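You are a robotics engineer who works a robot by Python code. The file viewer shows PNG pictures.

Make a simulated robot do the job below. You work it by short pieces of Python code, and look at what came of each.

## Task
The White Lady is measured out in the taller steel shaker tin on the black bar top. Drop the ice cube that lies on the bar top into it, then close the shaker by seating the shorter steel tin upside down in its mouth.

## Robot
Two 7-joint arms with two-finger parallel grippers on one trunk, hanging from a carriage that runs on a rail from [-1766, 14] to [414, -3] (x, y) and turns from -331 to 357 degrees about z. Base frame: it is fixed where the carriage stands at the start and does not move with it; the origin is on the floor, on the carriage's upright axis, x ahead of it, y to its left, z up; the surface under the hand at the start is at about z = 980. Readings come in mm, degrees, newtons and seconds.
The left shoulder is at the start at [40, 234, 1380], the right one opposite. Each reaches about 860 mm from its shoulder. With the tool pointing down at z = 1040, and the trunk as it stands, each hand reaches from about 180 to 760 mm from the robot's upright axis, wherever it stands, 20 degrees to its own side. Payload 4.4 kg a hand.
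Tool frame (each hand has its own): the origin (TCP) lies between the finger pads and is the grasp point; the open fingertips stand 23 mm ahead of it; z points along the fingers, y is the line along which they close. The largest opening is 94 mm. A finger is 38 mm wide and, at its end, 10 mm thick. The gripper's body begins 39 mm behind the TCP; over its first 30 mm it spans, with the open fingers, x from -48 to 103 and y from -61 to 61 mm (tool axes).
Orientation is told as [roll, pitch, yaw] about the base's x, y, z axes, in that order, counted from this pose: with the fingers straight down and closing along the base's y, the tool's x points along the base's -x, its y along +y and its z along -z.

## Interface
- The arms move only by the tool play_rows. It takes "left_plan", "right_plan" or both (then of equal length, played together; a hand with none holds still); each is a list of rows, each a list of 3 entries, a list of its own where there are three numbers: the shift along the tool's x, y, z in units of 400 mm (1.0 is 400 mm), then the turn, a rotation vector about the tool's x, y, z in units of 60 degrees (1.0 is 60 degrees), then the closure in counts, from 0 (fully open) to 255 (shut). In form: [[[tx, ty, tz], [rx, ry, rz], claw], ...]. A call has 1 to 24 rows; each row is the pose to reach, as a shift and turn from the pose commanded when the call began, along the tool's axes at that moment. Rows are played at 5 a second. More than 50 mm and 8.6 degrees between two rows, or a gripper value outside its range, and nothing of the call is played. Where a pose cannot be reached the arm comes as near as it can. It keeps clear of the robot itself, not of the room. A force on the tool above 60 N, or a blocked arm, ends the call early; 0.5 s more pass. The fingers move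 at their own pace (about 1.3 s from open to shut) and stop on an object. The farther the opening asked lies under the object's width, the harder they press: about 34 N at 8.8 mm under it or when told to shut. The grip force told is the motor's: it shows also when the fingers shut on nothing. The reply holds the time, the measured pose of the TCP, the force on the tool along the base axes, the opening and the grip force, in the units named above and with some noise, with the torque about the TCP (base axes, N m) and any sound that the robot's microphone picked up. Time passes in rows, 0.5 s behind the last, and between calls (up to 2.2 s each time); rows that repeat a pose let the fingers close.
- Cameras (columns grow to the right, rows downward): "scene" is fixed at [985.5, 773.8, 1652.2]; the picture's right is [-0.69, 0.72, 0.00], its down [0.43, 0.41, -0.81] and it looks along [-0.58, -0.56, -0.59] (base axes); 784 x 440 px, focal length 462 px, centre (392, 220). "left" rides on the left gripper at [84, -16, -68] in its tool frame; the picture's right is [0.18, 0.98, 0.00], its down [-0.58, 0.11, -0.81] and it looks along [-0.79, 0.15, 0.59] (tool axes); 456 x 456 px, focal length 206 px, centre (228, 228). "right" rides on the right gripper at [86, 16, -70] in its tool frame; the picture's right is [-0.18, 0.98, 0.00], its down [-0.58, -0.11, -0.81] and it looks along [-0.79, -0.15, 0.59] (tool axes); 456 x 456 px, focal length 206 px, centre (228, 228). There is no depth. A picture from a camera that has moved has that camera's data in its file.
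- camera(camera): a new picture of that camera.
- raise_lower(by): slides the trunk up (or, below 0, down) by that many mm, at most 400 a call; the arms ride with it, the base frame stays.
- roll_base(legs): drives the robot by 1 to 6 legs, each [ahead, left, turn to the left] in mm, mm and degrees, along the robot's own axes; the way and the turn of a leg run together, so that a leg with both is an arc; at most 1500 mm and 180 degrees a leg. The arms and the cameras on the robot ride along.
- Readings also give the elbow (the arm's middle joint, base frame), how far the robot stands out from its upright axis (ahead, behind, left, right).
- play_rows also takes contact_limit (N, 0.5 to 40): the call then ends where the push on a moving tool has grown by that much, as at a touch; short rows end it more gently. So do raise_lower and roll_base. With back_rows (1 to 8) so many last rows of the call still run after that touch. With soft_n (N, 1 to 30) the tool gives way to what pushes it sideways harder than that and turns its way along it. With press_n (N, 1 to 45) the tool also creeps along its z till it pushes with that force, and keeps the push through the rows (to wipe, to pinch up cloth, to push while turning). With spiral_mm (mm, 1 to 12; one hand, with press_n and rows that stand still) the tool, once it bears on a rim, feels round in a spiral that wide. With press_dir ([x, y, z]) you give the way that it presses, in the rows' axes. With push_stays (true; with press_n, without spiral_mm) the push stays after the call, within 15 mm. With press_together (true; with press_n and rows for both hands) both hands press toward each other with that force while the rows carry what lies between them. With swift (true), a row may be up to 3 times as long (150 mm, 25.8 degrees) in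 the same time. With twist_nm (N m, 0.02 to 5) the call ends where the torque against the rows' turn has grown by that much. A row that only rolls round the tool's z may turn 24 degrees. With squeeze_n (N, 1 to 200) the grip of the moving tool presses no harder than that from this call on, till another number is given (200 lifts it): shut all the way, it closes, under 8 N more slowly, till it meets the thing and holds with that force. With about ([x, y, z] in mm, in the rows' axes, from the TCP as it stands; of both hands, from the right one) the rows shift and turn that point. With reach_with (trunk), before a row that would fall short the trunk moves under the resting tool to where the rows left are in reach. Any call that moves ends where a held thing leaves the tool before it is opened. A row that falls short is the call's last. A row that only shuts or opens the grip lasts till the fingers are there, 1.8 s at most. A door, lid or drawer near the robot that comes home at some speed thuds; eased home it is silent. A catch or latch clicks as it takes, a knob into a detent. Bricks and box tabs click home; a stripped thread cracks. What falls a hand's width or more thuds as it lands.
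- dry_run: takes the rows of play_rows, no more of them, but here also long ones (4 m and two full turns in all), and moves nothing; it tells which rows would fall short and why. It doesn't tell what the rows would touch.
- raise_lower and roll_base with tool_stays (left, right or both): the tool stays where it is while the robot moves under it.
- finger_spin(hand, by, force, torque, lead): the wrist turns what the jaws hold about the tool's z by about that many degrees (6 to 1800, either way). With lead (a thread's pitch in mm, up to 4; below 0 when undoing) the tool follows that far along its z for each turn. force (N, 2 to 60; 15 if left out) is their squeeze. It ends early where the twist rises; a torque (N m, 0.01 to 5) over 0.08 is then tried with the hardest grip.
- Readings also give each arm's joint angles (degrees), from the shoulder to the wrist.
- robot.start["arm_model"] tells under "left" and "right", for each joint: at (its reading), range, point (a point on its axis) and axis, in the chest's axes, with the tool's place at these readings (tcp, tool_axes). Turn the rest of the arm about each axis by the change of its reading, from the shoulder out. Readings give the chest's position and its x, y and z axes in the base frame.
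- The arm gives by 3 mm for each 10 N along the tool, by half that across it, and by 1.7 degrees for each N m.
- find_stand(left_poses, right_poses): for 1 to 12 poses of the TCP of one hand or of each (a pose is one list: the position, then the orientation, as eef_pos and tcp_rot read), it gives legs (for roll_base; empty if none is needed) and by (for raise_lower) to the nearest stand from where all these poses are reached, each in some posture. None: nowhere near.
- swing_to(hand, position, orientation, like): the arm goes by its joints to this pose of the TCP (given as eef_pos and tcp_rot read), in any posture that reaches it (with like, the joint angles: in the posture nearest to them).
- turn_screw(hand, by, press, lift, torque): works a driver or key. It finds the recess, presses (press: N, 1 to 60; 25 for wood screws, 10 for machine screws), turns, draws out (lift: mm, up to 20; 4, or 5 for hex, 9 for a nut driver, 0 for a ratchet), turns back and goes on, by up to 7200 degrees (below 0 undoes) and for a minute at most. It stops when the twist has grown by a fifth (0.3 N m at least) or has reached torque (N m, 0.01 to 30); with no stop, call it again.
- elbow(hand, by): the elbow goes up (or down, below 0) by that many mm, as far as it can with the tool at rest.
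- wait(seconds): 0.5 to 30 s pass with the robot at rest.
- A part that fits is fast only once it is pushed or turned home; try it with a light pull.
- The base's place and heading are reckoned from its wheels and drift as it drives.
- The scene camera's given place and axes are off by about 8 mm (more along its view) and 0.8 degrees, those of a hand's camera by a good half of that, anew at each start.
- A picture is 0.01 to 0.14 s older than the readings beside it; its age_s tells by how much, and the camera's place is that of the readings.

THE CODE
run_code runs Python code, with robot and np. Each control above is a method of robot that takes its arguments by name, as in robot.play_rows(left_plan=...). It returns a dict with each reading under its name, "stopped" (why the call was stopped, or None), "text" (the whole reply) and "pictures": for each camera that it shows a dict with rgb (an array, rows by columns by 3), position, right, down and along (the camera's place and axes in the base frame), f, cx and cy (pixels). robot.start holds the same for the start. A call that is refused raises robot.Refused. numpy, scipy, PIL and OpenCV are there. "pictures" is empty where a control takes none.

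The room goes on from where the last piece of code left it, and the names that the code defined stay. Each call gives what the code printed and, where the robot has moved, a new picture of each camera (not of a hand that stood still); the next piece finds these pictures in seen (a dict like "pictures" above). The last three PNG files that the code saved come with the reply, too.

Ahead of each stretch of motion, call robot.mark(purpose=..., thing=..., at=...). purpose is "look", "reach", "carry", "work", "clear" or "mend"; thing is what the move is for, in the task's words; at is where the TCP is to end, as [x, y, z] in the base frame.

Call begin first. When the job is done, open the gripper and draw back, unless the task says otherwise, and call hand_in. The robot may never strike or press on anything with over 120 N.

Request:
begin()

```text
The code runs in /workdir/runs/start0.
clock: 0.0
left_eef_pos: [356.6, 461.9, 1396.3]
left_tcp_rot: [-0.1, 0.1, 0.0]
left_force: [-0.3, -1.0, 0.0]
left_torque: [0.01, 0.02, -0.02]
left_gripper_width: 94.2
left_finger_force: 0.0
left_joint angles: [6.1, 110.1, 9.7, 115.4, 115.0, -95.1, 27.2]
left_elbow: [56.6, 583.4, 1517.1]
right_eef_pos: [530.6, 33.8, 1424.8]
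right_tcp_rot: [0.1, 0.0, -0.1]
right_force: [-1.1, -0.8, 0.0]
right_torque: [-0.02, 0.02, 0.01]
right_gripper_width: 94.2
right_finger_force: 0.1
right_joint angles: [104.7, 6.7, -77.1, 74.2, -79.3, 107.6, -109.0]
right_elbow: [398.5, -247.3, 1481.2]
trunk travel left (down, up): [-517.0, 253.0]
robot x, y, heading: [-3.2, -0.8, 0.1]
stands out: [580.0, 94.0, 664.0, 322.0]
chest position: [0.3, -0.0, 1380.0]
chest axes: [[1.0, 0.0, 0.0], [0.0, 1.0, 0.0], [0.0, 0.0, 1.0]]
at 0 s; pictures: scene, right, left
```

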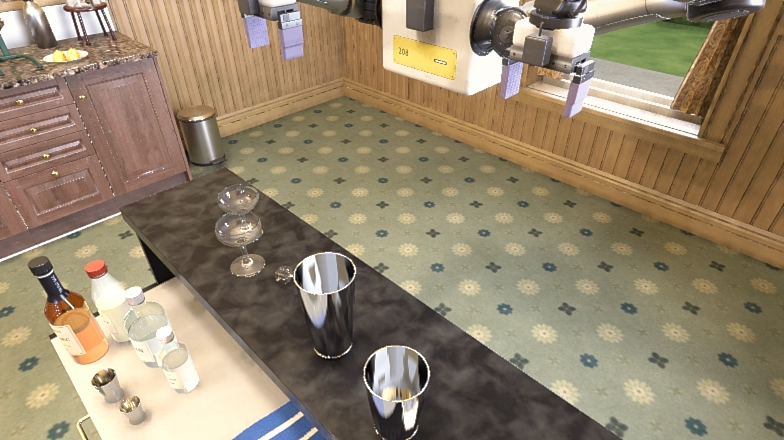

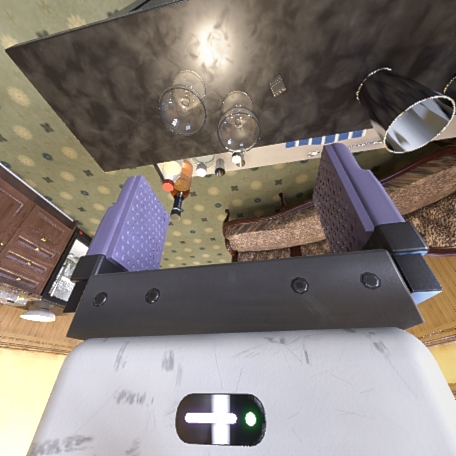

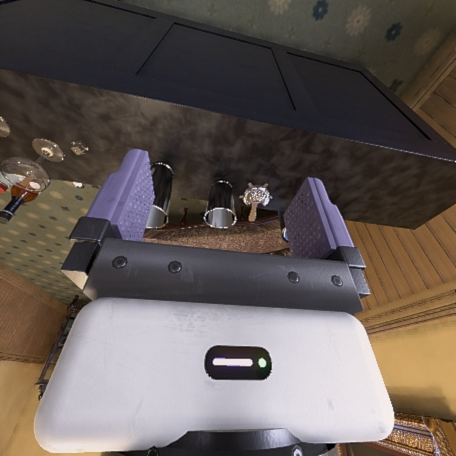

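```python
from PIL import Image
import cv2
S=robot.start
print(S.keys())
P=S['pictures']
for k,v in P.items():
    print(k,{a:(np.round(b,4).tolist() if a!='rgb' else b.shape) for a,b in v.items()})
def crop(p,box,name,s=4):
    im=Image.fromarray(p['rgb']).crop(box); im=im.resize((im.width*s,im.height*s),Image.LANCZOS); im.save(name)
crop(P['scene'],(200,170,460,440),'a.png',4)
crop(P['right'],(228,20,456,200),'b.png',5)
crop(P['left'],(20,110,300,260),'c.png',4)
print(S['arm_model'])
```

```text
dict_keys(['stopped', 'text', 'clock', 'left_eef_pos', 'left_tcp_rot', 'left_force', 'left_torque', 'left_gripper_width', 'left_finger_force', 'left_joint angles', 'left_elbow', 'right_eef_pos', 'right_tcp_rot', 'right_force', 'right_torque', 'right_gripper_width', 'right_finger_force', 'right_joint angles', 'right_elbow', 'trunk travel left (down, up)', 'robot x, y, heading', 'stands out', 'chest position', 'chest axes', 'pictures', 'arm_model'])
scene {'position': [985.5, 773.8, 1652.2], 'right': [-0.6911, 0.7227, 0.0], 'down': [0.4278, 0.4091, -0.806], 'along': [-0.5825, -0.557, -0.5919], 'f': 461.5, 'cx': 392.0, 'cy': 220.0, 'age_s': 0.048, 'rgb': (440, 784, 3)}
right {'position': [445.2, 51.4, 1492.8], 'right': [0.1864, 0.9824, 0.0003], 'down': [0.581, -0.1105, 0.8064], 'along': [0.7922, -0.1501, -0.5914], 'f': 206.3, 'cx': 228.0, 'cy': 228.0, 'age_s': 0.033, 'rgb': (456, 456, 3)}
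left {'position': [271.9, 446.3, 1465.2], 'right': [-0.1831, 0.9831, 0.0003], 'down': [0.5813, 0.1081, 0.8065], 'along': [0.7928, 0.1479, -0.5912], 'f': 206.3, 'cx': 228.0, 'cy': 228.0, 'age_s': 0.03, 'rgb': (456, 456, 3)}
{'left': {'at': [6.08, 110.1, 9.66, 115.43, 114.98, -95.11, 27.2], 'range': [[-66.0, 170.0], [-23.0, 147.0], [-147.0, 147.0], [2.0, 144.0], [-164.0, 164.0], [-115.0, 115.0], [-172.0, 172.0]], 'point': [[40.0, 161.4, 0.0], [40.0, 234.4, 0.0], [35.9, 339.9, 38.4], [56.5, 584.2, 136.1], [160.7, 562.6, 158.6], [356.8, 461.8, 178.3], [356.8, 461.8, 123.3]], 'axis': [[0.0, -1.0, 0.0], [0.9944, 0.0, 0.1059], [0.0364, -0.9391, -0.3416], [0.2648, 0.3387, -0.9029], [-0.8859, 0.4553, -0.089], [-0.4571, -0.8894, 0.0], [0.0, 0.0, 1.0]], 'slides': [False, False, False, False, False, False, False], 'tcp': [356.8, 461.8, 16.3], 'tool_axes': [[-1.0, 0.0001, 0.0], [0.0001, 1.0, 0.0], [0.0, 0.0, -1.0]]}, 'right': {'at': [104.73, 6.67, -77.14, 74.25, -79.3, 107.64, -109.01], 'range': [[-66.0, 170.0], [-23.0, 147.0], [-147.0, 147.0], [2.0, 144.0], [-164.0, 164.0], [-115.0, 115.0], [-172.0, 172.0]], 'point': [[40.0, -161.4, 0.0], [40.0, -234.3, 0.0], [147.9, -247.4, 28.4], [401.4, -247.5, 102.2], [462.3, -165.5, 139.3], [531.3, 33.8, 206.5], [531.3, 33.9, 151.5]], 'axis': [[0.0, -1.0, 0.0], [0.2542, 0.0, -0.9672], [0.9606, -0.1161, 0.2525], [-0.2728, -0.221, 0.9363], [0.3117, 0.9004, 0.3034], [-0.945, 0.3271, 0.0002], [-0.0001, 0.0004, -1.0]], 'slides': [False, False, False, False, False, False, False], 'tcp': [531.3, 33.9, 44.5], 'tool_axes': [[-1.0, 0.0015, 0.0001], [0.0015, 1.0, 0.0004], [-0.0001, 0.0004, -1.0]]}}
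at 0 s; pictures: a.png, b.png, c.png
```

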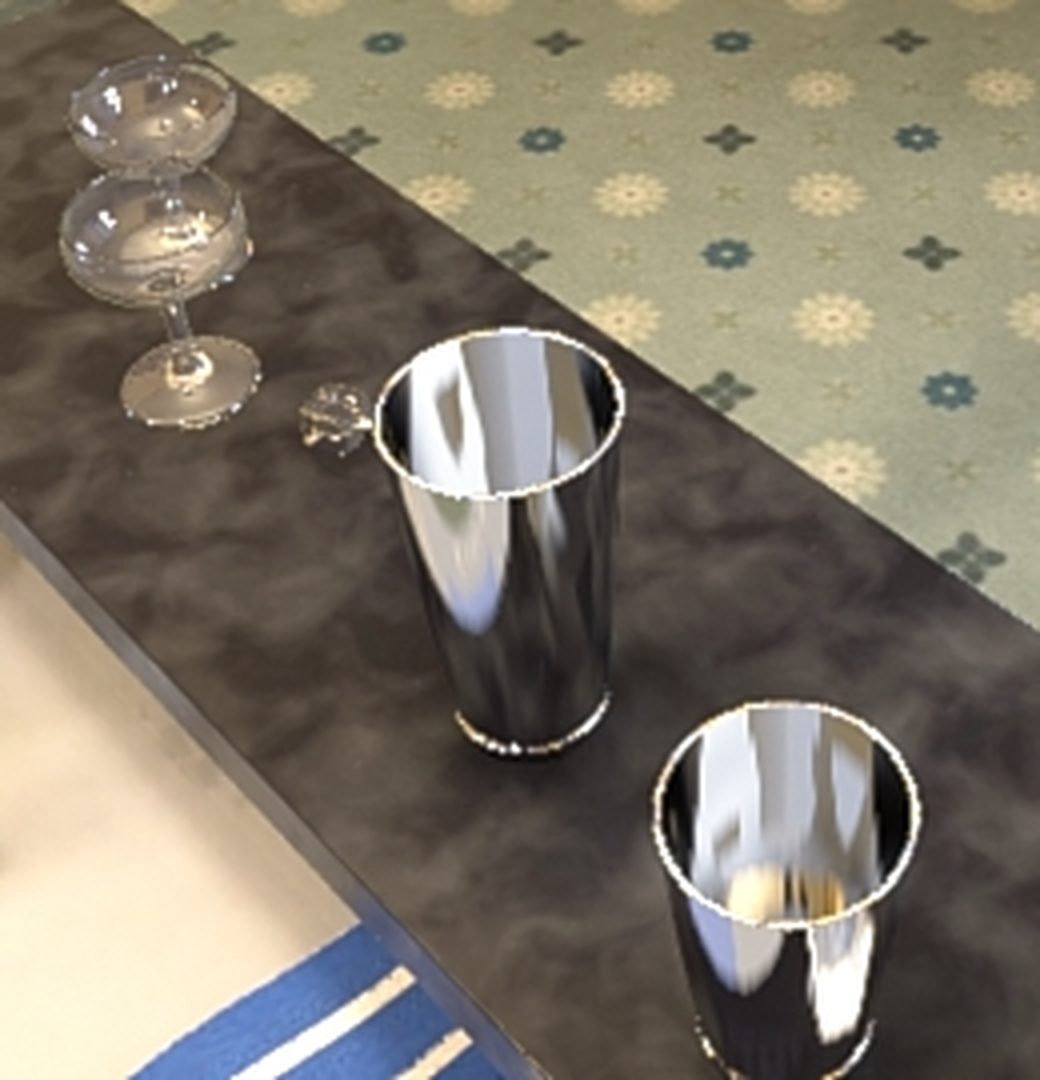

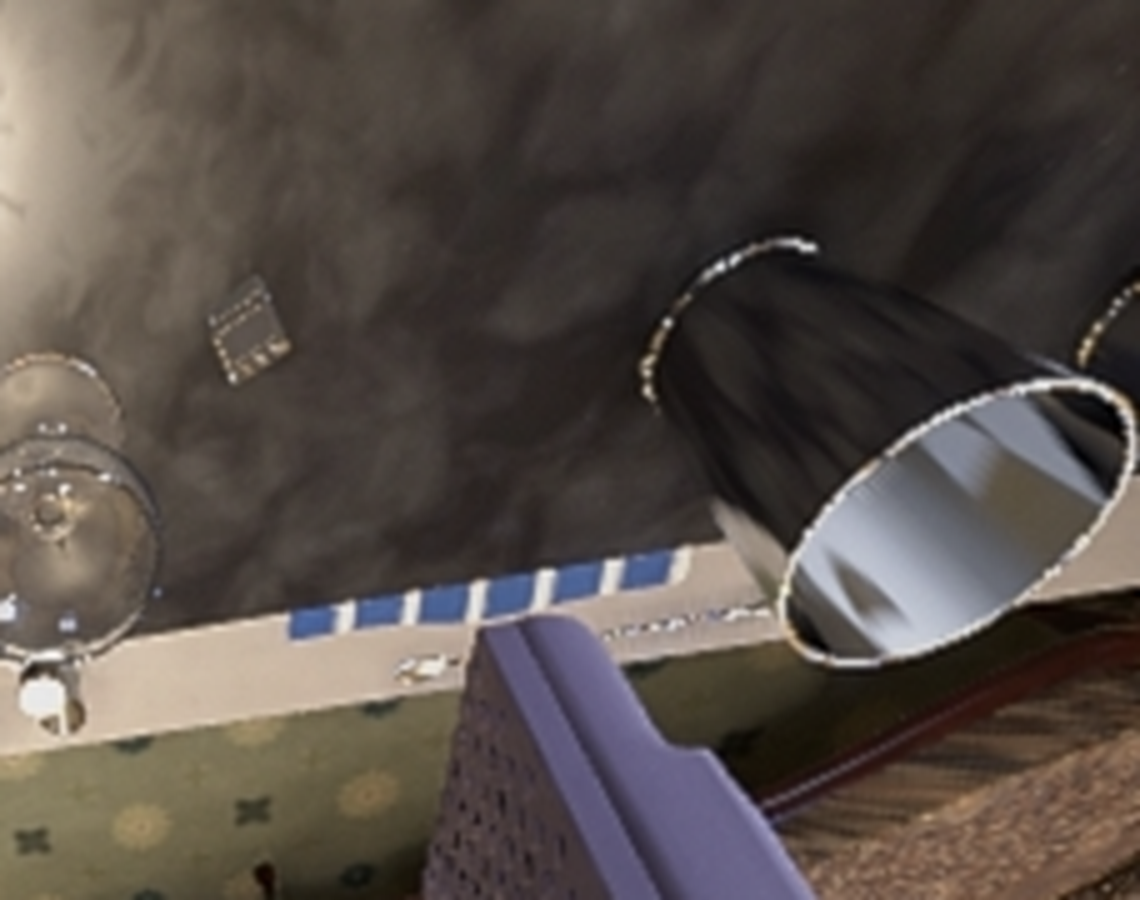

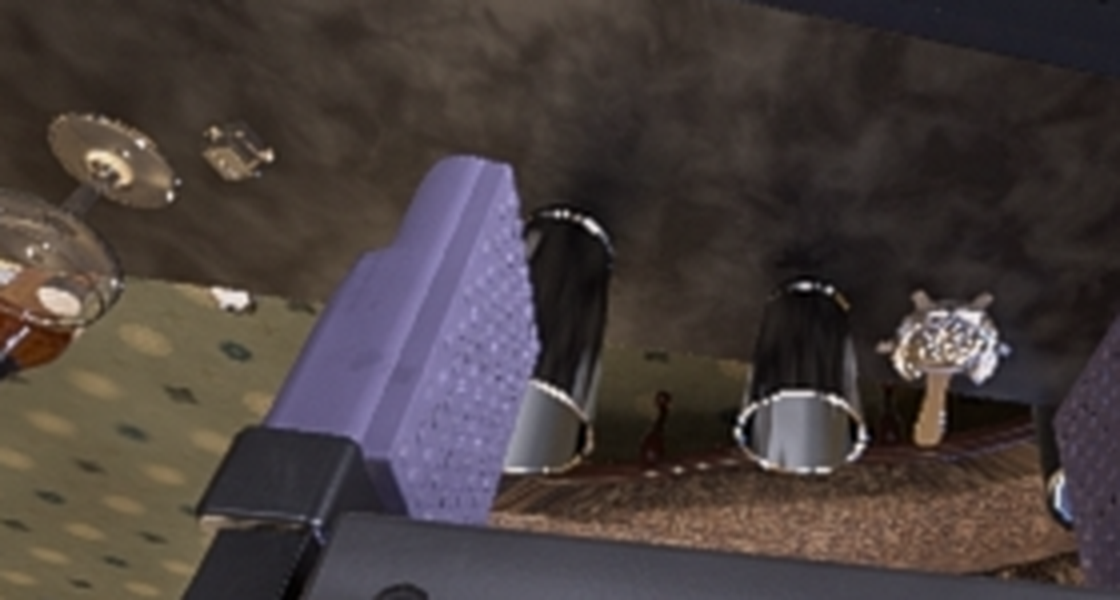

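```python
from scipy.optimize import least_squares
from scipy.spatial.transform import Rotation as Rot
def ray(p,u,v):
    d=np.array(p['along'])+np.array(p['right'])*(u-p['cx'])/p['f']+np.array(p['down'])*(v-p['cy'])/p['f']
    return np.array(p['position'],float),d/np.linalg.norm(d)
def onz(p,u,v,z):
    o,d=ray(p,u,v); return o+d*(z-o[2])/d[2]
def proj(p,X):
    X=np.atleast_2d(X)-np.array(p['position'])
    w=X@np.array(p['along'])
    return np.c_[p['cx']+p['f']*(X@np.array(p['right']))/w,p['cy']+p['f']*(X@np.array(p['down']))/w]
def tri(obs):
    A=np.zeros((3,3));b=np.zeros(3)
    for p,u,v in obs:
        o,d=ray(p,u,v);M=np.eye(3)-np.outer(d,d);A+=M;b+=M@o
    X=np.linalg.solve(A,b)
    return X,[np.round(proj(p,X)[0]-[u,v],1) for p,u,v in obs]
sc=lambda x,y:(200+x/4,170+y/4)
rc=lambda x,y:(228+x/5,20+y/5)
lc=lambda x,y:(20+x/4,110+y/4)
print('ice',tri([(P['scene'],*sc(335,418)),(P['right'],*rc(250,332)),(P['left'],*lc(237,152))]))
def circ(c,r,n=360):
    t=np.linspace(0,2*np.pi,n,endpoint=False);return np.c_[c[0]+r*np.cos(t),c[1]+r*np.sin(t),np.full(n,c[2])]
def fitc(obs,x0):
    def f(x):
        r=[]
        for p,pts in obs:
            q=proj(p,circ(x[:3],x[3],1440))
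            for a in pts: r.append(np.min(np.linalg.norm(q-a,axis=1)))
        return np.array(r)
    s=least_squares(f,x0,diff_step=1e-4);return np.round(s.x,1),np.round(s.fun,1)
tall_s=[sc(*a) for a in [(376,420),(400,372),(450,340),(515,329),(580,345),(624,400),(600,450),(550,484),(480,498),(420,484)]]
tall_r=[rc(*a) for a in [(783,610),(810,540),(880,463),(960,410),(1060,382),(1120,400),(1133,440),(1100,520),(1020,595),(930,647),(850,663),(800,650)]]
tall_l=[lc(*a) for a in [(540,386),(575,405),(591,435),(575,462),(530,471)]]
print('tall',fitc([(P['scene'],tall_s),(P['right'],tall_r),(P['left'],tall_l)],[600,330,1160,45]))
short_s=[sc(*a) for a in [(655,820),(675,760),(720,718),(790,703),(860,722),(905,765),(919,815),(900,872),(850,913),(790,926),(720,911),(672,868)]]
short_l=[lc(*a) for a in [(738,432),(760,403),(800,392),(845,403),(865,435),(845,462),(805,470),(760,460)]]
print('short',fitc([(P['scene'],short_s),(P['left'],short_l)],[650,480,1120,42]))
tb_s=[sc(*a) for a in [(457,715),(480,738),(520,749),(570,740),(600,717),(608,697)]]
tb_r=[rc(*a) for a in [(647,390),(655,345),(690,295),(740,258),(790,243),(815,248)]]
tb_l=[lc(*a) for a in [(530,222),(562,213),(595,228),(612,255)]]
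print('tall base',fitc([(P['scene'],tb_s),(P['right'],tb_r),(P['left'],tb_l)],[600,330,985,30]))
sb_s=[sc(*a) for a in [(698,1025),(708,1052),(735,1076),(845,1074),(868,1045),(873,1022)]]
sb_l=[lc(*a) for a in [(772,300),(800,286),(830,291),(848,308)]]
print('short base',fitc([(P['scene'],sb_s),(P['left'],sb_l)],[650,480,985,30]))
```

```text
ice (array([635.26510769, 126.91958045, 994.62733503]), [array([-0.9,  1.4]), array([ 2.1, -0.9]), array([-2.5, -0.6])])
tall (array([ 675.4,  326.6, 1157.9,   46.7]), array([1.7, 0.7, 0.5, 1.3, 2.1, 3.7, 1.7, 0.7, 0.1, 1. , 0.7, 0.6, 0.9,
       0.8, 1.3, 2. , 1.9, 0.8, 0.6, 0.4, 0.8, 1.5, 0.1, 1.1, 1. , 0.1,
       0.8]))
short (array([ 703.2,  512. , 1112.3,   44.4]), array([0.1, 0.9, 0.3, 0.2, 0.2, 0.6, 0.8, 0.6, 0.3, 0. , 0.1, 0.1, 1.8,
       0. , 0.7, 1.8, 2.6, 0.8, 0.3, 0.9]))
tall base (array([652.4, 307.1, 962.6,  41.2]), array([ 0.2,  0.4,  0. ,  0.4,  1.4,  2.9,  6. ,  2.5,  8.2,  5.8,  1.6,
        6.7,  2.5,  5.5,  2.2, 10. ]))
short base (array([ 975.4,  768.1,  968.9, -368.9]), array([6. , 0.9, 7.3, 6.4, 1.3, 7.2, 4.1, 3.6, 0.8, 6.5]))
at 0 s; pictures: none, as the robot has not moved
```

```python
def avg(cam,n=6):
    ps=[robot.camera(camera=cam)['pictures'][cam] for _ in range(n)]
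    p=dict(ps[-1]); p['rgb']=np.mean([q['rgb'].astype(float) for q in ps],0).round().astype(np.uint8)
    for k in ['position','right','down','along']: p[k]=np.mean([q[k] for q in ps],0)
    return p
A={c:avg(c,4) for c in ['scene','right','left']}
for k,v in A.items():
    print(k,{a:(np.round(b,4).tolist() if a!='rgb' else b.shape) for a,b in v.items()})
def crop(p,box,name,s=4,g=1.0,pts=None):
    a=p['rgb']
    if g!=1: a=(255*(a/255.)**g).astype(np.uint8)
    im=Image.fromarray(a).crop(box); im=np.array(im.resize((im.width*s,im.height*s),Image.BICUBIC))
    if pts is not None:
        for q in pts:
            cv2.circle(im,(int(round((q[0]-box[0])*s)),int(round((q[1]-box[1])*s))),1,(255,0,0),-1)
    Image.fromarray(im).save(name)
crop(A['scene'],(205,175,315,295),'a.png',9,0.8)
crop(A['right'],(150,60,300,170),'b.png',8,0.8)
crop(A['scene'],(220,0,620,130),'c.png',3,0.8)
```

```text
scene {'position': [985.5, 773.8, 1652.2], 'right': [-0.6911, 0.7227, 0.0], 'down': [0.4278, 0.4091, -0.806], 'along': [-0.5825, -0.557, -0.5919], 'f': 461.5, 'cx': 392.0, 'cy': 220.0, 'age_s': 0.048, 'rgb': (440, 784, 3)}
right {'position': [445.2, 51.4, 1492.8], 'right': [0.1864, 0.9824, 0.0003], 'down': [0.581, -0.1105, 0.8064], 'along': [0.7922, -0.1501, -0.5914], 'f': 206.3, 'cx': 228.0, 'cy': 228.0, 'age_s': 0.033, 'rgb': (456, 456, 3)}
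left {'position': [271.9, 446.3, 1465.2], 'right': [-0.1831, 0.9831, 0.0003], 'down': [0.5813, 0.1081, 0.8065], 'along': [0.7928, 0.1479, -0.5912], 'f': 206.3, 'cx': 228.0, 'cy': 228.0, 'age_s': 0.03, 'rgb': (456, 456, 3)}
at 0 s; pictures: a.png, b.png, c.png
```

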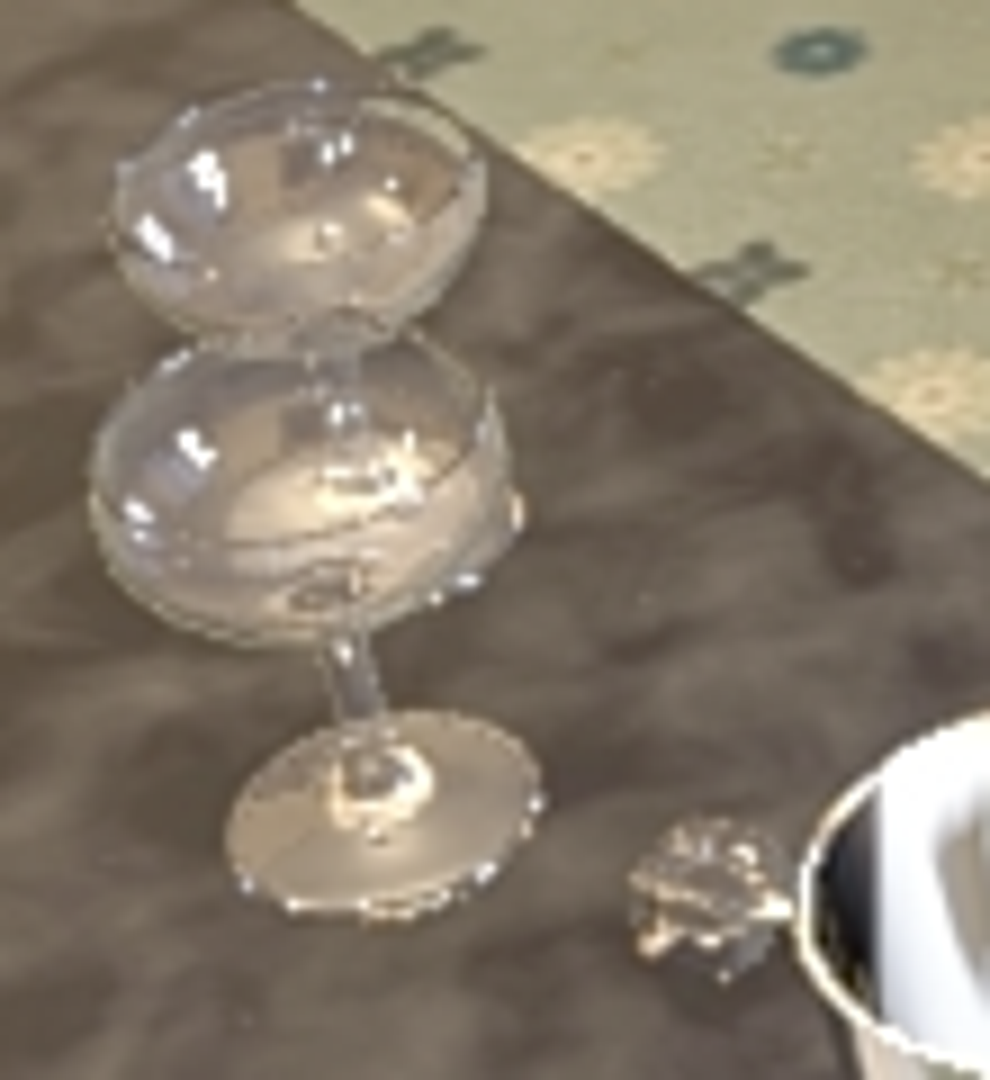

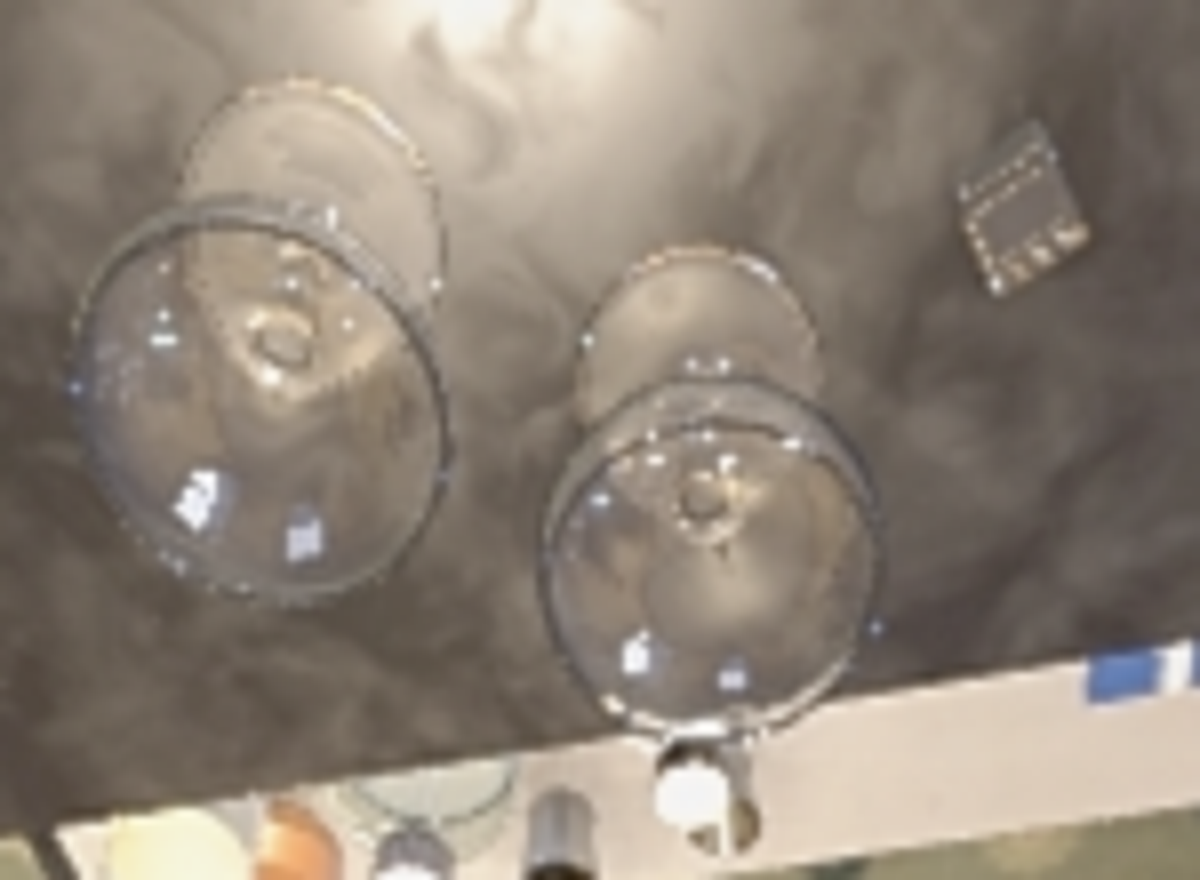

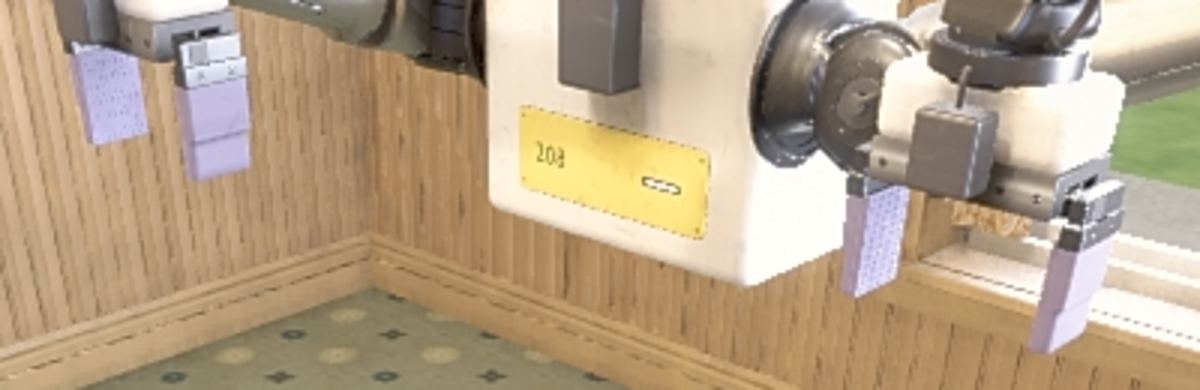

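```python
def adj(p,e):
    # e: shift (3, camera axes) and rotation (3, deg, camera axes)
    B=np.array([p['right'],p['down'],p['along']],float).T
    U,_,Vt=np.linalg.svd(B);B=U@Vt
    q=dict(p);q['position']=np.array(p['position'])+B@e[:3]
    B2=B@Rot.from_rotvec(np.radians(e[3:6])).as_matrix()
    q['right'],q['down'],q['along']=B2.T
    return q
def cres(p,c,r,pts,n=(0,0,1)):
    # signed pixel distance from points to the projected circle
    n=np.array(n,float);n/=np.linalg.norm(n)
    def g(u,v):
        o,d=ray(p,u,v);X=o+d*((np.array(c)-o)@n)/(d@n);return np.linalg.norm(X-c)-r
    out=[]
    for u,v in pts:
        g0=g(u,v);gr=np.hypot(g(u+.1,v)-g0,g(u,v+.1)-g0)*10;out.append(g0/gr)
    return np.array(out)
s9=lambda x,y:(205+x/9,175+y/9)
r8=lambda x,y:(150+x/8,60+y/8)
s3=lambda x,y:(220+x/3,y/3)
f1_s=[s9(*a) for a in [(226,840),(260,775),(430,711),(500,730),(540,790),(490,872),(400,912),(295,908)]]
f1_r=[r8(*a) for a in [(578,390),(590,335),(640,270),(700,248),(765,270),(812,330),(822,380)]]
g1_s=[s9(*a) for a in [(95,480),(130,398),(195,345),(430,335),(490,395),(460,470),(380,520),(250,545)]]
g1_r=[r8(*a) for a in [(548,580),(580,490),(650,435),(720,423),(800,445),(860,510),(876,580),(850,660),(780,725),(700,738),(615,708),(565,650)]]
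f2_r=[r8(*a) for a in [(182,190),(215,120),(290,82),(360,105),(420,165),(443,240),(437,290)]]
g2_r=[r8(*a) for a in [(75,380),(100,290),(160,232),(230,218),(320,250),(400,325),(445,430),(425,530),(350,590),(260,598),(175,565),(105,480)]]
g2_s=[s9(*a) for a in [(113,210),(135,160),(190,112),(318,82),(410,100),(475,160),(440,215)]]
def Rtool(rpy): return Rot.from_euler('xyz',rpy,degrees=True).as_matrix()@np.diag([-1.,1,-1])
def rpyof(R): return Rot.from_matrix(R@np.diag([-1.,1,-1])).as_euler('xyz',degrees=True)
TL=(np.array(S['left_eef_pos']),Rtool(S['left_tcp_rot']));TR=(np.array(S['right_eef_pos']),Rtool(S['right_tcp_rot']))
tips=[(TR,[0,-47,23],s3(120,139)),(TL,[0,-47,23],s3(875,287.5)),(TR,[0,55,23],s3(222.5,174.5)),(TL,[0,55,23],s3(1065,343))]
def model(x):
    cs,cr,cl=adj(A['scene'],x[0:6]),adj(A['right'],x[6:12]),adj(A['left'],x[12:18])
    z0=x[18];T=x[19:24];Sh=x[24:29];G1=x[29:31];G2=x[31:33];gz,gr,fr=x[33:36];I=x[36:38]
    r=[]
    for p,pts in [(cs,tall_s),(cr,tall_r),(cl,tall_l)]: r+=list(cres(p,[T[0],T[1],T[2]],T[3],pts))
    for p,pts in [(cs,tb_s),(cr,tb_r),(cl,tb_l)]: r+=list(cres(p,[T[0],T[1],z0+3],T[4],pts))
    for p,pts in [(cs,short_s),(cl,short_l)]: r+=list(cres(p,[Sh[0],Sh[1],Sh[2]],Sh[3],pts))
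    for p,pts in [(cs,sb_s),(cl,sb_l),(cr,[rc(1083,360),rc(1100,325),rc(1135,290)])]: r+=list(cres(p,[Sh[0],Sh[1],z0+3],Sh[4],pts))
    for p,pts in [(cs,f1_s),(cr,f1_r)]: r+=list(cres(p,[*G1,z0+2],fr,pts))
    for p,pts in [(cs,g1_s),(cr,g1_r)]: r+=list(cres(p,[*G1,gz],gr,pts))
    r+=list(cres(cr,[*G2,z0+2],fr,f2_r))
    for p,pts in [(cs,g2_s),(cr,g2_r)]: r+=list(cres(p,[*G2,gz],gr,pts))
    r+=list(proj(cl,[*G1,z0+2])[0]-lc(113,160))
    for p,uv in [(cs,s9(708,897)),(cr,r8(1024,208)),(cl,lc(237,152))]: r+=list(proj(p,[*I,z0+12.5])[0]-uv)
    for (t,R),q,uv in tips: r+=list((proj(cs,t+R@q)[0]-uv)*0.6)
    r=list(np.array(r)/0.5)
    r+=list(x[0:6]/[5,5,8,.5,.5,.5])+list(x[6:12]/[3,3,4,.3,.3,.3])+list(x[12:18]/[3,3,4,.3,.3,.3])+[(z0-980)/6]
    return np.array(r)
x0=np.r_[np.zeros(18),980,675,327,1158,46.7,30,703,512,1112,44,29,670,30,600,-70,1110,45,35,635,127]
s=least_squares(model,x0,loss='soft_l1');X=s.x
sd=np.sqrt(np.diag(np.linalg.inv(s.jac.T@s.jac)))
np.set_printoptions(suppress=True,linewidth=160,precision=2)
print(X[:18].reshape(3,6));print('z0',X[18],'tall',X[19:24],'short',X[24:29],'G',X[29:36],'ice',X[36:]);print(sd[18:]);print(np.round(s.fun,1))
cs,cr,cl=adj(A['scene'],X[0:6]),adj(A['right'],X[6:12]),adj(A['left'],X[12:18])
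for a in [(966,222),(1052,160),(1090,236),(997,297)]: print('ice top',onz(cr,*r8(*a),X[18]+25))
for a in [(958,185),(1036,120)]: print('ice bot',onz(cr,*r8(*a),X[18]))
for a in [(228,168),(121,208),(620,438),(333,438)]: print('bar',onz(cs,*a,X[18]))
for a in [(882,347),(1008,348),(920,297),(985,298),(930,440)]: print('strainer',onz(cl,*lc(*a),X[18]+8))
```

```text
[[ -7.    15.44  15.08   1.01  -0.39  -0.12]
 [ -0.04   0.17   3.2   -0.16  -0.08  -0.17]
 [ -1.89   0.25 -10.9    0.08  -0.12  -1.06]]
z0 989.0520718870199 tall [ 679.13  322.44 1157.36   46.49   31.96] short [ 708.45  502.86 1110.68   43.7    32.33] G [ 668.85   30.01  611.37  -65.9  1098.94   41.39   34.82] ice [637.07 119.91]
[2.95 1.98 1.98 1.99 0.33 0.58 2.49 1.89 2.38 0.32 0.58 1.92 2.83 2.08 3.22 2.39 0.35 0.42 2.27 2.63]
[ 0.3  0.4  1.3  1.2  0.4  1.4 -0.1  0.7  1.8  1.3 -1.2 -2.3 -1.5 -0.3  0.2  0.1 -1.  -0.9 -1.5 -0.3 -0.3  0.2 -1.   0.4  0.  -0.1  0.   1.5 -1.5 -2.8 -1.3
  0.8  1.2  2.5  0.4 -1.  -1.5  0.3  2.2 -0.7 -0.8 -1.3 -0.7  0.5 -1.   0.4  0.2  0.2  0.2 -0.  -0.4 -0.3 -0.3  0.2  0.   0.6 -0.6  0.4  0.8  0.1 -0.2 -1.
 -0.2  0.9  0.8 -1.   0.2  0.6 -0.1 -0.4 -0.5 -0.4  0.2 -0.8 -0.1 -1.   0.8 -0.5  0.2 -0.   1.1  2.3  2.6  1.6  0.4 -0.1  0.6  1.3 -0.1 -0.6 -0.2  0.7  0.7
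  2.9  1.3  1.   0.7  0.4 -0.4 -0.8 -0.6 -0.5 -1.1 -1.3 -1.4 -0.9 -0.7  0.4 -0.5 -1.2 -1.4  0.1 -1.1 -0.6 -1.4 -0.7 -0.5 -0.6  1.1 -0.3  1.2  0.6 -1.7  0.7
  1.5 -0.1  0.1  1.7  1.8  0.  -0.6  0.8  0.8 -0.3 -0.4  0.2 -1.   0.1  1.   1.3 -2.5  0.7  1.4 -0.7  0.7  0.3  1.1  1.  -0.2 -0.9  0.3 -1.  -1.1 -1.4  3.1
  1.9  2.  -0.8 -0.2 -0.   0.1  0.8 -0.5 -0.3 -0.6 -0.6  0.1 -2.7  0.3 -0.4 -3.5  1.5]
ice top [ 631.33  103.05 1014.05]
ice top [ 621.62  124.21 1014.05]
ice top [ 640.36  134.07 1014.05]
ice top [ 650.34  110.66 1014.05]
ice bot [631.91 103.9  989.05]
ice bot [621.03 123.86 989.05]
bar [ 478.83 -384.13  989.05]
bar [ 771.53 -390.9   989.05]
bar [500.69 749.99 989.05]
bar [788.42 452.34 989.05]
strainer [723.8  566.27 997.05]
strainer [703.89 665.36 997.05]
strainer [666.73 581.57 997.05]
strainer [657.62 629.57 997.05]
strainer [830.93 638.15 997.05]
at 0 s; pictures: none, as the robot has not moved
```

```python
crop(A['left'],(0,0,456,260),'a.png',3,0.6)
crop(A['right'],(0,0,456,260),'b.png',3,0.7)
crop(A['scene'],(0,0,784,440),'c.png',2,0.9)
```

```text
at 0 s; pictures: a.png, b.png, c.png
```

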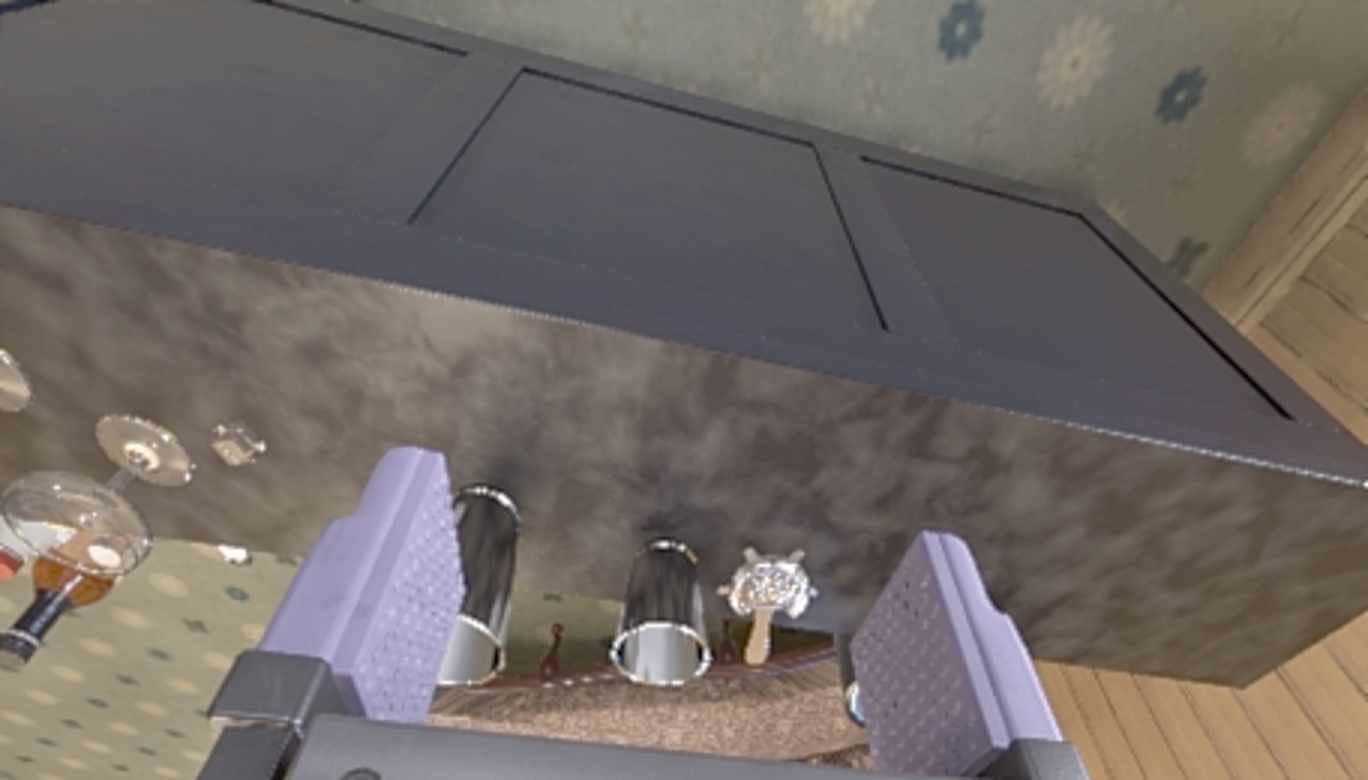

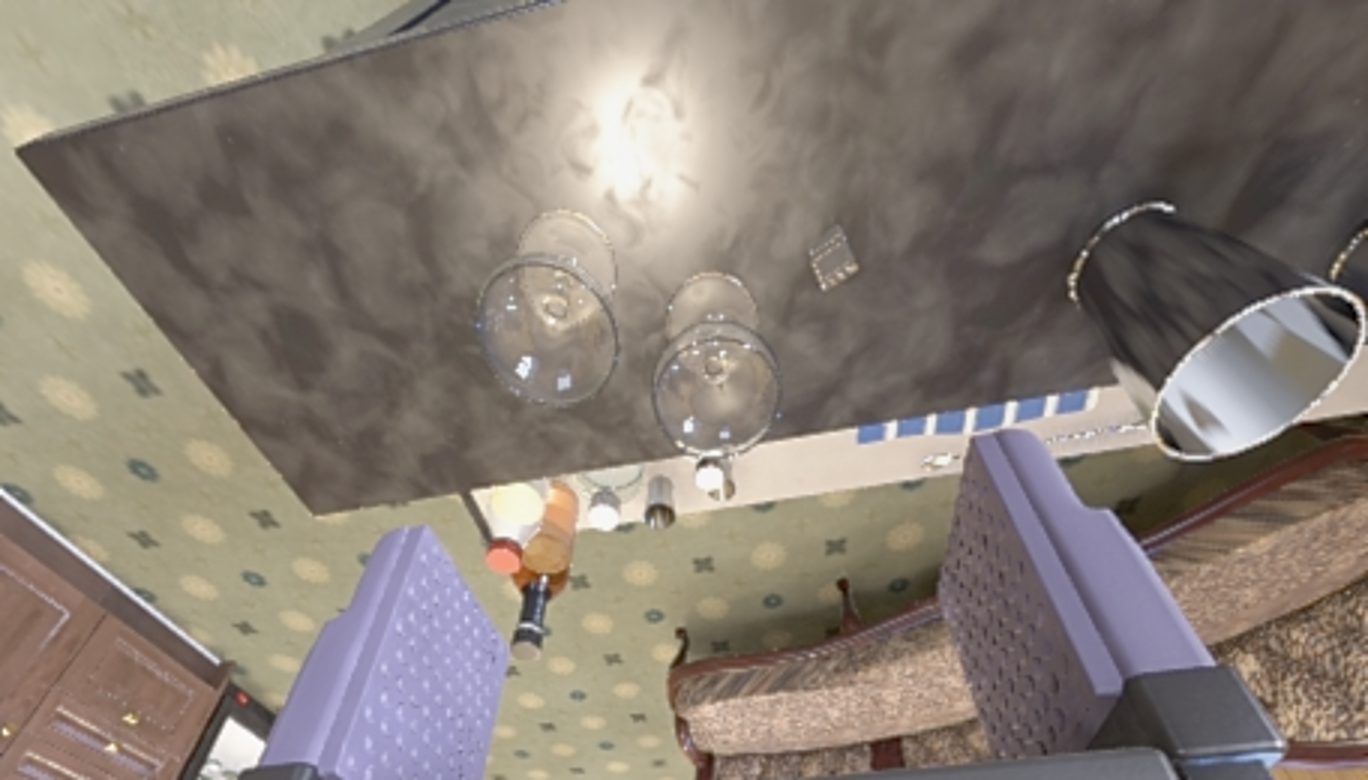

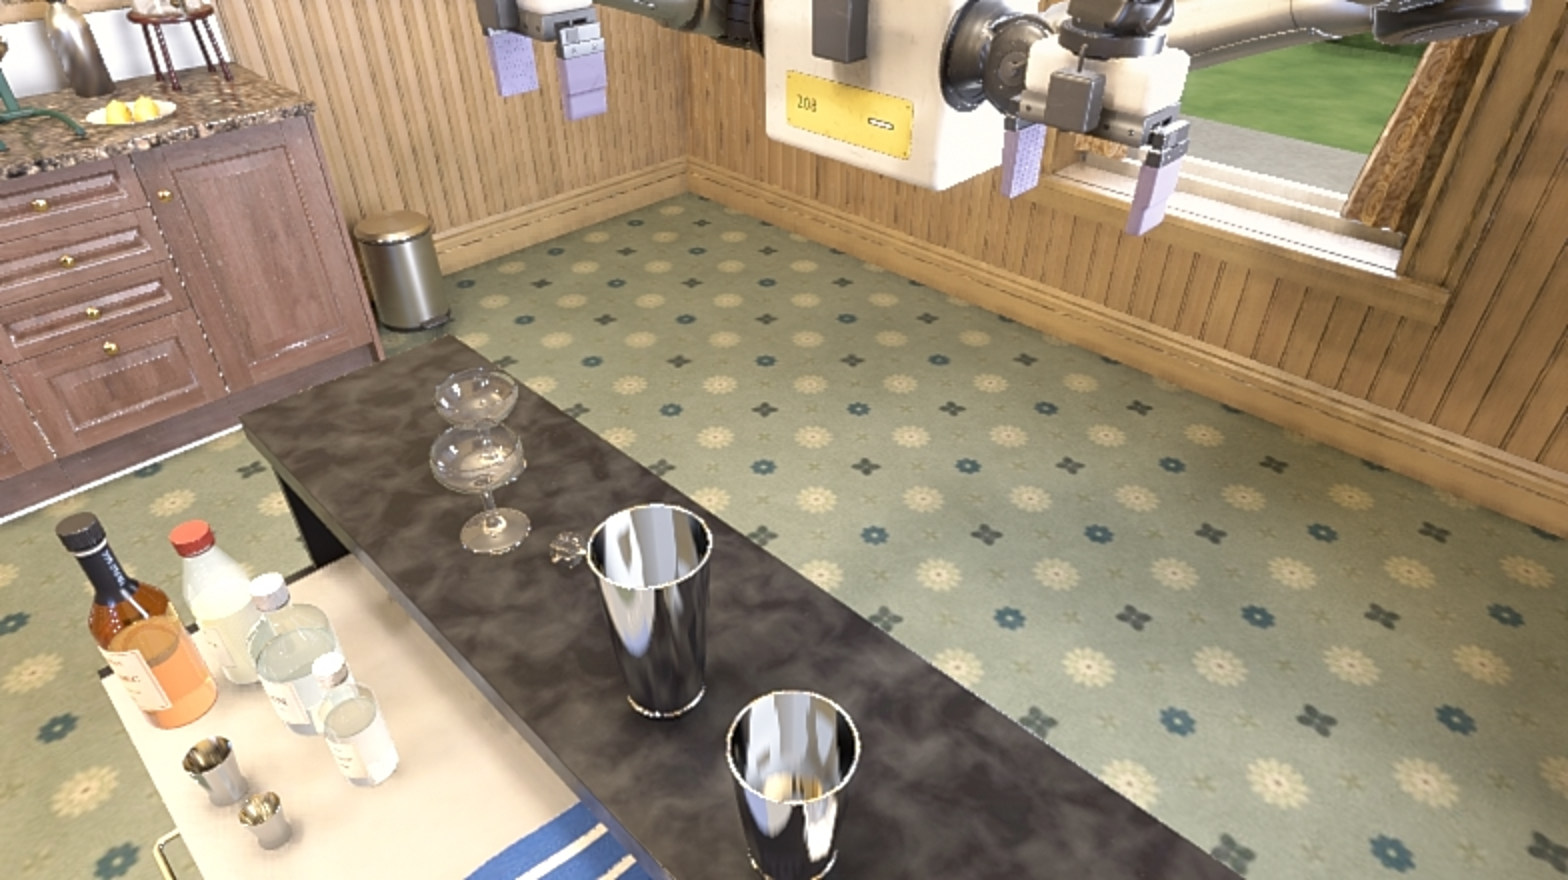

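```python
t3=lambda x,y:np.array([x/3,y/3])
own={'left':[([1,-1],t3(443,452)),([-1,-1],t3(465,595)),([1,1],t3(922,532)),([-1,1],t3(852,640))],
     'right':[([1,-1],t3(430,525)),([-1,-1],t3(507,645)),([1,1],t3(972,435)),([-1,1],t3(938,585))]}
for h,(t,R) in [('left',TL),('right',TR)]:
    for (a,b),uv in own[h]: print(h,proj(A[h],t+R@[19*a,47*b,23])[0],uv)
def model(x):
    cs,cr,cl=adj(A['scene'],x[0:6]),adj(A['right'],x[6:12]),adj(A['left'],x[12:18])
    z0=x[18];T=x[19:24];Sh=x[24:29];G1=x[29:31];G2=x[31:33];gz,gr,fr=x[33:36];I=x[36:38];hb=x[38];fw,fy,fz=x[39:42];C1=x[42:44];C2=x[44:46]
    r=[]
    for p,pts in [(cs,tall_s),(cr,tall_r),(cl,tall_l)]: r+=list(cres(p,[T[0],T[1],T[2]],T[3],pts))
    for p,pts in [(cs,tb_s),(cr,tb_r),(cl,tb_l)]: r+=list(cres(p,[T[0],T[1],z0+hb],T[4],pts))
    for p,pts in [(cs,short_s),(cl,short_l)]: r+=list(cres(p,[Sh[0],Sh[1],Sh[2]],Sh[3],pts))
    for p,pts in [(cs,sb_s),(cl,sb_l),(cr,[rc(1083,360),rc(1100,325),rc(1135,290)])]: r+=list(cres(p,[Sh[0],Sh[1],z0+hb],Sh[4],pts))
    for p,pts in [(cs,f1_s),(cr,f1_r)]: r+=list(cres(p,[*G1,z0+2],fr,pts))
    for p,pts in [(cs,g1_s),(cr,g1_r)]: r+=list(.5*cres(p,[*G1,gz],gr,pts))
    r+=list(cres(cr,[*G2,z0+2],fr,f2_r))
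    for p,pts in [(cs,g2_s),(cr,g2_r)]: r+=list(.5*cres(p,[*G2,gz],gr,pts))
    r+=list(.5*(proj(cl,[*G1,z0+2])[0]-lc(113,160)))
    for p,uv in [(cs,s9(708,897)),(cr,r8(1024,208)),(cl,lc(237,152))]: r+=list(proj(p,[*I,z0+12.5])[0]-uv)
    for (t,R),q,uv in tips: r+=list((proj(cs,t+R@q)[0]-uv)*0.4)
    for h,c,(t,R) in [('left',cl,TL),('right',cr,TR)]:
        for (a,b),uv in own[h]: r+=list(.6*(proj(c,t+R@[fw*a,fy*b,fz])[0]-uv))
    r+=list(.6*(proj(cs,[*C1,z0])[0]-[225.5,167.5]))+list(.6*(proj(cr,[*C1,z0])[0]-t3(16,152)))
    r+=list(.6*(proj(cs,[*C2,z0])[0]-[120,208]))+list(.6*(proj(cr,[*C2,z0])[0]-t3(315,516)))
    r=list(np.array(r)/0.5)
    r+=list(x[0:6]/[5,5,8,.5,.5,.5])+list(x[6:12]/[3,3,4,.3,.3,.3])+list(x[12:18]/[3,3,4,.3,.3,.3])+[(z0-980)/5,(hb-5)/6,(fw-19)/2,(fy-47)/.7,(fz-23)/1]
    return np.array(r)
x0=np.r_[X[:38],5,19,47,23,480,-385,770,-390]
s=least_squares(model,x0,loss='soft_l1');X=s.x
sd=np.sqrt(np.diag(np.linalg.inv(s.jac.T@s.jac)))
print(X[:18].reshape(3,6));print('z0',X[18],'tall',X[19:24],'short',X[24:29],'G',X[29:36],'ice',X[36:38],X[38:]);print(sd[18:]);print(np.round(s.fun,1))
cs,cr,cl=adj(A['scene'],X[0:6]),adj(A['right'],X[6:12]),adj(A['left'],X[12:18])
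for a in [(966,222),(1052,160),(1090,236),(997,297)]: print('ice top',onz(cr,*r8(*a),X[18]+25))
for a in [(958,185),(1036,120)]: print('ice bot',onz(cr,*r8(*a),X[18]))
```

```text
left [140.83 148.35] [147.67 150.67]
left [149.89 201.05] [155.   198.33]
left [316.2  175.87] [307.33 177.33]
left [288.11 217.83] [284.   213.33]
right [137.27 178.62] [143.33 175.  ]
right [165.86 219.95] [169. 215.]
right [311.56 151.26] [324. 145.]
right [303.47 203.23] [312.67 195.  ]
[[ -5.91   8.11  11.05   0.37  -0.47  -0.2 ]
 [ -4.89   3.12   1.96   0.04   0.19   0.25]
 [  1.29   3.29 -12.08  -0.09  -0.24  -0.32]]
z0 982.0797886165346 tall [ 681.39  324.34 1158.28   46.83   34.51] short [ 710.98  505.91 1113.63   43.66   33.59] G [ 671.36   28.72  613.4   -68.67 1094.64   41.88   35.42] ice [639.58 120.17] [  14.63   17.93   47.76   22.95  484.44 -393.79  777.59 -395.59]
[2.15 1.62 1.2  1.48 0.26 0.52 2.04 1.52 1.96 0.3  0.58 1.53 1.34 1.54 1.54 1.89 0.44 0.37 1.79 1.42 1.55 0.39 0.64 0.94 2.55 3.86 2.85 4.1 ]
[-0.   0.1  0.7  0.7 -0.   1.2 -0.6  0.   1.   0.6 -0.2 -1.4 -0.9  0.   0.3  0.2 -0.7 -0.5 -1.1 -0.   0.   0.8 -0.8  0.4 -0.2 -0.4 -0.3 -0.  -0.5 -0.6  0.5
  1.  -0.2  0.4  0.4 -0.2 -0.6  0.   0.5 -1.9  0.3  0.1 -0.5  0.7 -1.   0.2 -0.1  0.   0.3  0.2 -0.3 -0.4 -0.6  0.1  0.1  0.9 -0.3  0.5  0.6  0.   0.  -0.7
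 -0.  -0.2  0.7 -0.2  1.   0.4 -1.1 -1.  -0.5 -0.2  0.2 -0.7  0.7  0.1  0.8  0.3  1.   0.5  0.5  0.8  0.8  0.  -0.2 -0.8 -0.1  0.8 -0.2 -0.1  0.4  0.   0.4
  1.5  0.8  0.6  0.1 -0.3 -0.8 -0.2 -0.2 -0.3 -0.7 -0.9 -0.9 -0.5 -0.2  0.4  0.  -0.3 -0.4 -0.2 -1.  -0.2 -0.9 -0.3 -0.1 -0.4  0.2 -0.7  0.  -0.3 -1.3  0.6
  1.1  0.3  0.5  1.3  1.2  0.1 -0.4  0.3  0.2 -0.3 -0.3  0.1 -0.4  0.1  0.5  1.8 -0.1 -0.1  1.  -0.2  0.1  0.6 -0.2  0.6 -0.2 -0.3 -0.4 -1.  -0.3  0.3  1.2
 -0.7 -1.9  0.1 -0.3  0.4  0.3 -0.2 -0.8  0.7 -0.  -0.8 -0.   0.3  1.7  0.3 -0.6  0.1  0.2  0.1  0.  -0.   0.2 -1.2  1.6  1.4  0.7 -0.9 -0.4 -1.6  1.   0.5
  0.1  0.6  0.8  0.4  1.1 -3.  -0.3 -0.8 -1.1  0.4  1.6 -0.5  1.1 -0. ]
ice top [ 634.28  103.69 1007.08]
ice top [ 624.45  125.35 1007.08]
ice top [ 643.63  135.42 1007.08]
ice top [ 653.71  111.47 1007.08]
ice bot [634.63 104.74 982.08]
ice bot [623.61 125.14 982.08]
at 0 s; pictures: none, as the robot has not moved
```

```python
from scipy.spatial.transform import Slerp
from scipy.interpolate import CubicSpline, PchipInterpolator
E={'scene':X[0:6].copy(),'right':X[6:12].copy(),'left':X[12:18].copy()}
cmd={'left':(np.array([356.8,461.8,1396.3]),Rtool([0,0,0]))}
def rows(poses,claws,h='left'):
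    t0,R0=cmd[h];out=[]
    if np.isscalar(claws): claws=[claws]*len(poses)
    for (t,R),c in zip(poses,claws):
        out.append([(R0.T@(np.array(t)-t0)/400).tolist(),(Rot.from_matrix(R0.T@R).as_rotvec(degrees=True)/60).tolist(),int(round(c))])
    return out
def Ry(a): return Rot.from_euler('y',a,degrees=True).as_matrix()
def Rz(a): return Rot.from_euler('z',a,degrees=True).as_matrix()
def Rx(a): return Rot.from_euler('x',a,degrees=True).as_matrix()
def side(az,pitch=0,roll=0):
    a,p=np.radians([az,pitch]);z=np.array([np.cos(a)*np.cos(p),np.sin(a)*np.cos(p),-np.sin(p)])
    x=np.array([np.cos(a)*np.sin(p),np.sin(a)*np.sin(p),np.cos(p)]);return np.c_[x,np.cross(z,x),z]@Rz(roll)
Rice=Rtool([0,0,-65])@Ry(-15);print(Rice)
AM=S['arm_model']['left']
def fk(q,chest=(0,0,1380)):
    R=np.eye(3);t=np.zeros(3);pts=[]
    for i in range(7):
        a=np.array(AM['axis'][i]);p=np.array(AM['point'][i]);pts.append(R@p+t+chest)
        Ri=Rot.from_rotvec(a/np.linalg.norm(a)*np.radians(q[i]-AM['at'][i])).as_matrix()
        t=R@(p-Ri@p)+t;R=R@Ri
    return R@np.array(AM['tcp'])+t+chest,R@np.array(AM['tool_axes']).T,pts
lo,hi=np.array(AM['range']).T
def ik(t,R,q0,chest=(0,0,1380)):
    def f(q):
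        a,b,_=fk(q,chest);return np.r_[a-t,Rot.from_matrix(b.T@R).as_rotvec(degrees=True)*3,(q-q0)*.05]
    s=least_squares(f,np.clip(q0,lo+.1,hi-.1),bounds=(lo,hi));return s.x,np.linalg.norm(s.fun[:6])
way=[([625,150,1130],Rice),([637,125,1010],Rice),([630,150,1220],Rice),([681,324,1220],Rtool([0,0,-65])),([681,324,1160],Rtool([0,0,-65])),([681,324,1230],Rtool([0,0,-65])),
([600,465,1120],side(20,10)),([600,465,1052],side(20,3)),([701,502,1052],side(20,3)),([701,502,1200],side(20,3)),([690,460,1260],side(15,0,-90)),([680,400,1280],side(10,-3,-180)),([671,323,1270],side(10,-3,-180)),([671,323,1190],side(10,-3,-180))]
q=np.array(AM['at']);prev=cmd['left']
for t,R in way:
    sl=Slerp([0,1],Rot.from_matrix([prev[1],R]))
    for u in np.linspace(0,1,9)[1:]:
        q,e=ik(np.array(prev[0])*(1-u)+np.array(t)*u,sl(u).as_matrix(),q)
    print(t,np.round(q),round(e,1),np.round(fk(q)[2][3]));prev=(t,R)
print(side(15,0,-90))
print(robot.dry_run(left_plan=rows(way,0))['text'])
```

```text
[[-0.41  0.91  0.11]
 [ 0.88  0.42 -0.23]
 [-0.26  0.   -0.97]]
[625, 150, 1130] [-66. 147.  41.  97. 114. -30. -19.] 67.0 [ 347.  421. 1491.]
[637, 125, 1010] [-66. 147.  32. 103. 104. -15. -10.] 156.7 [ 346.  425. 1487.]
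[630, 150, 1220] [-66. 147.  52.  91. 116. -47. -21.] 34.8 [ 347.  418. 1496.]
[681, 324, 1220] [-66. 147.  42.  69. 122. -62. -44.] 28.3 [ 347.  421. 1491.]
[681, 324, 1160] [-66. 147.  35.  75. 124. -50. -43.] 46.6 [ 346.  423. 1488.]
[681, 324, 1230] [-66. 147.  44.  68. 122. -64. -44.] 26.0 [ 347.  420. 1492.]
[600, 465, 1120] [-66. 147.   1. 102.  -8. -65. -12.] 17.7 [ 340.  438. 1479.]
[600, 465, 1052] [-66. 145.  -0. 103. -11. -61. -12.] 80.9 [ 333.  449. 1476.]
[701, 502, 1052] [-66. 147.   1.  88. -10. -43. -10.] 115.2 [ 340.  438. 1479.]
[701, 502, 1200] [-66. 147.   6.  83.  -8. -54. -14.] 12.3 [ 341.  436. 1480.]
[690, 460, 1260] [-66. 132.  30.  90. -16. -55.  52.] 0.0 [ 290.  502. 1462.]
[680, 400, 1280] [-66. 132.  35.  97. -18. -59. 138.] 0.0 [ 290.  502. 1463.]
[671, 323, 1270] [-66. 141.  33. 102. -11. -70. 139.] 0.0 [ 327.  455. 1479.]
[671, 323, 1190] [-66. 147.  21. 102. -12. -67. 151.] 32.9 [ 344.  429. 1483.]
[[-0.26  0.    0.97]
 [ 0.97 -0.    0.26]
 [ 0.    1.    0.  ]]
left hand would fall short: row 1, 2, 3, 4, 5, 6, 7, 8, 9, 10, 11, 14 (row 1: joint 1, 2 at its end (1 is at the shoulder); short by 82.0 mm and 11.0 degrees; another posture of the arm reaches the last pose; with reach_with the robot looks for a place from which the rows are in reach)
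at 0 s; pictures: scene
```

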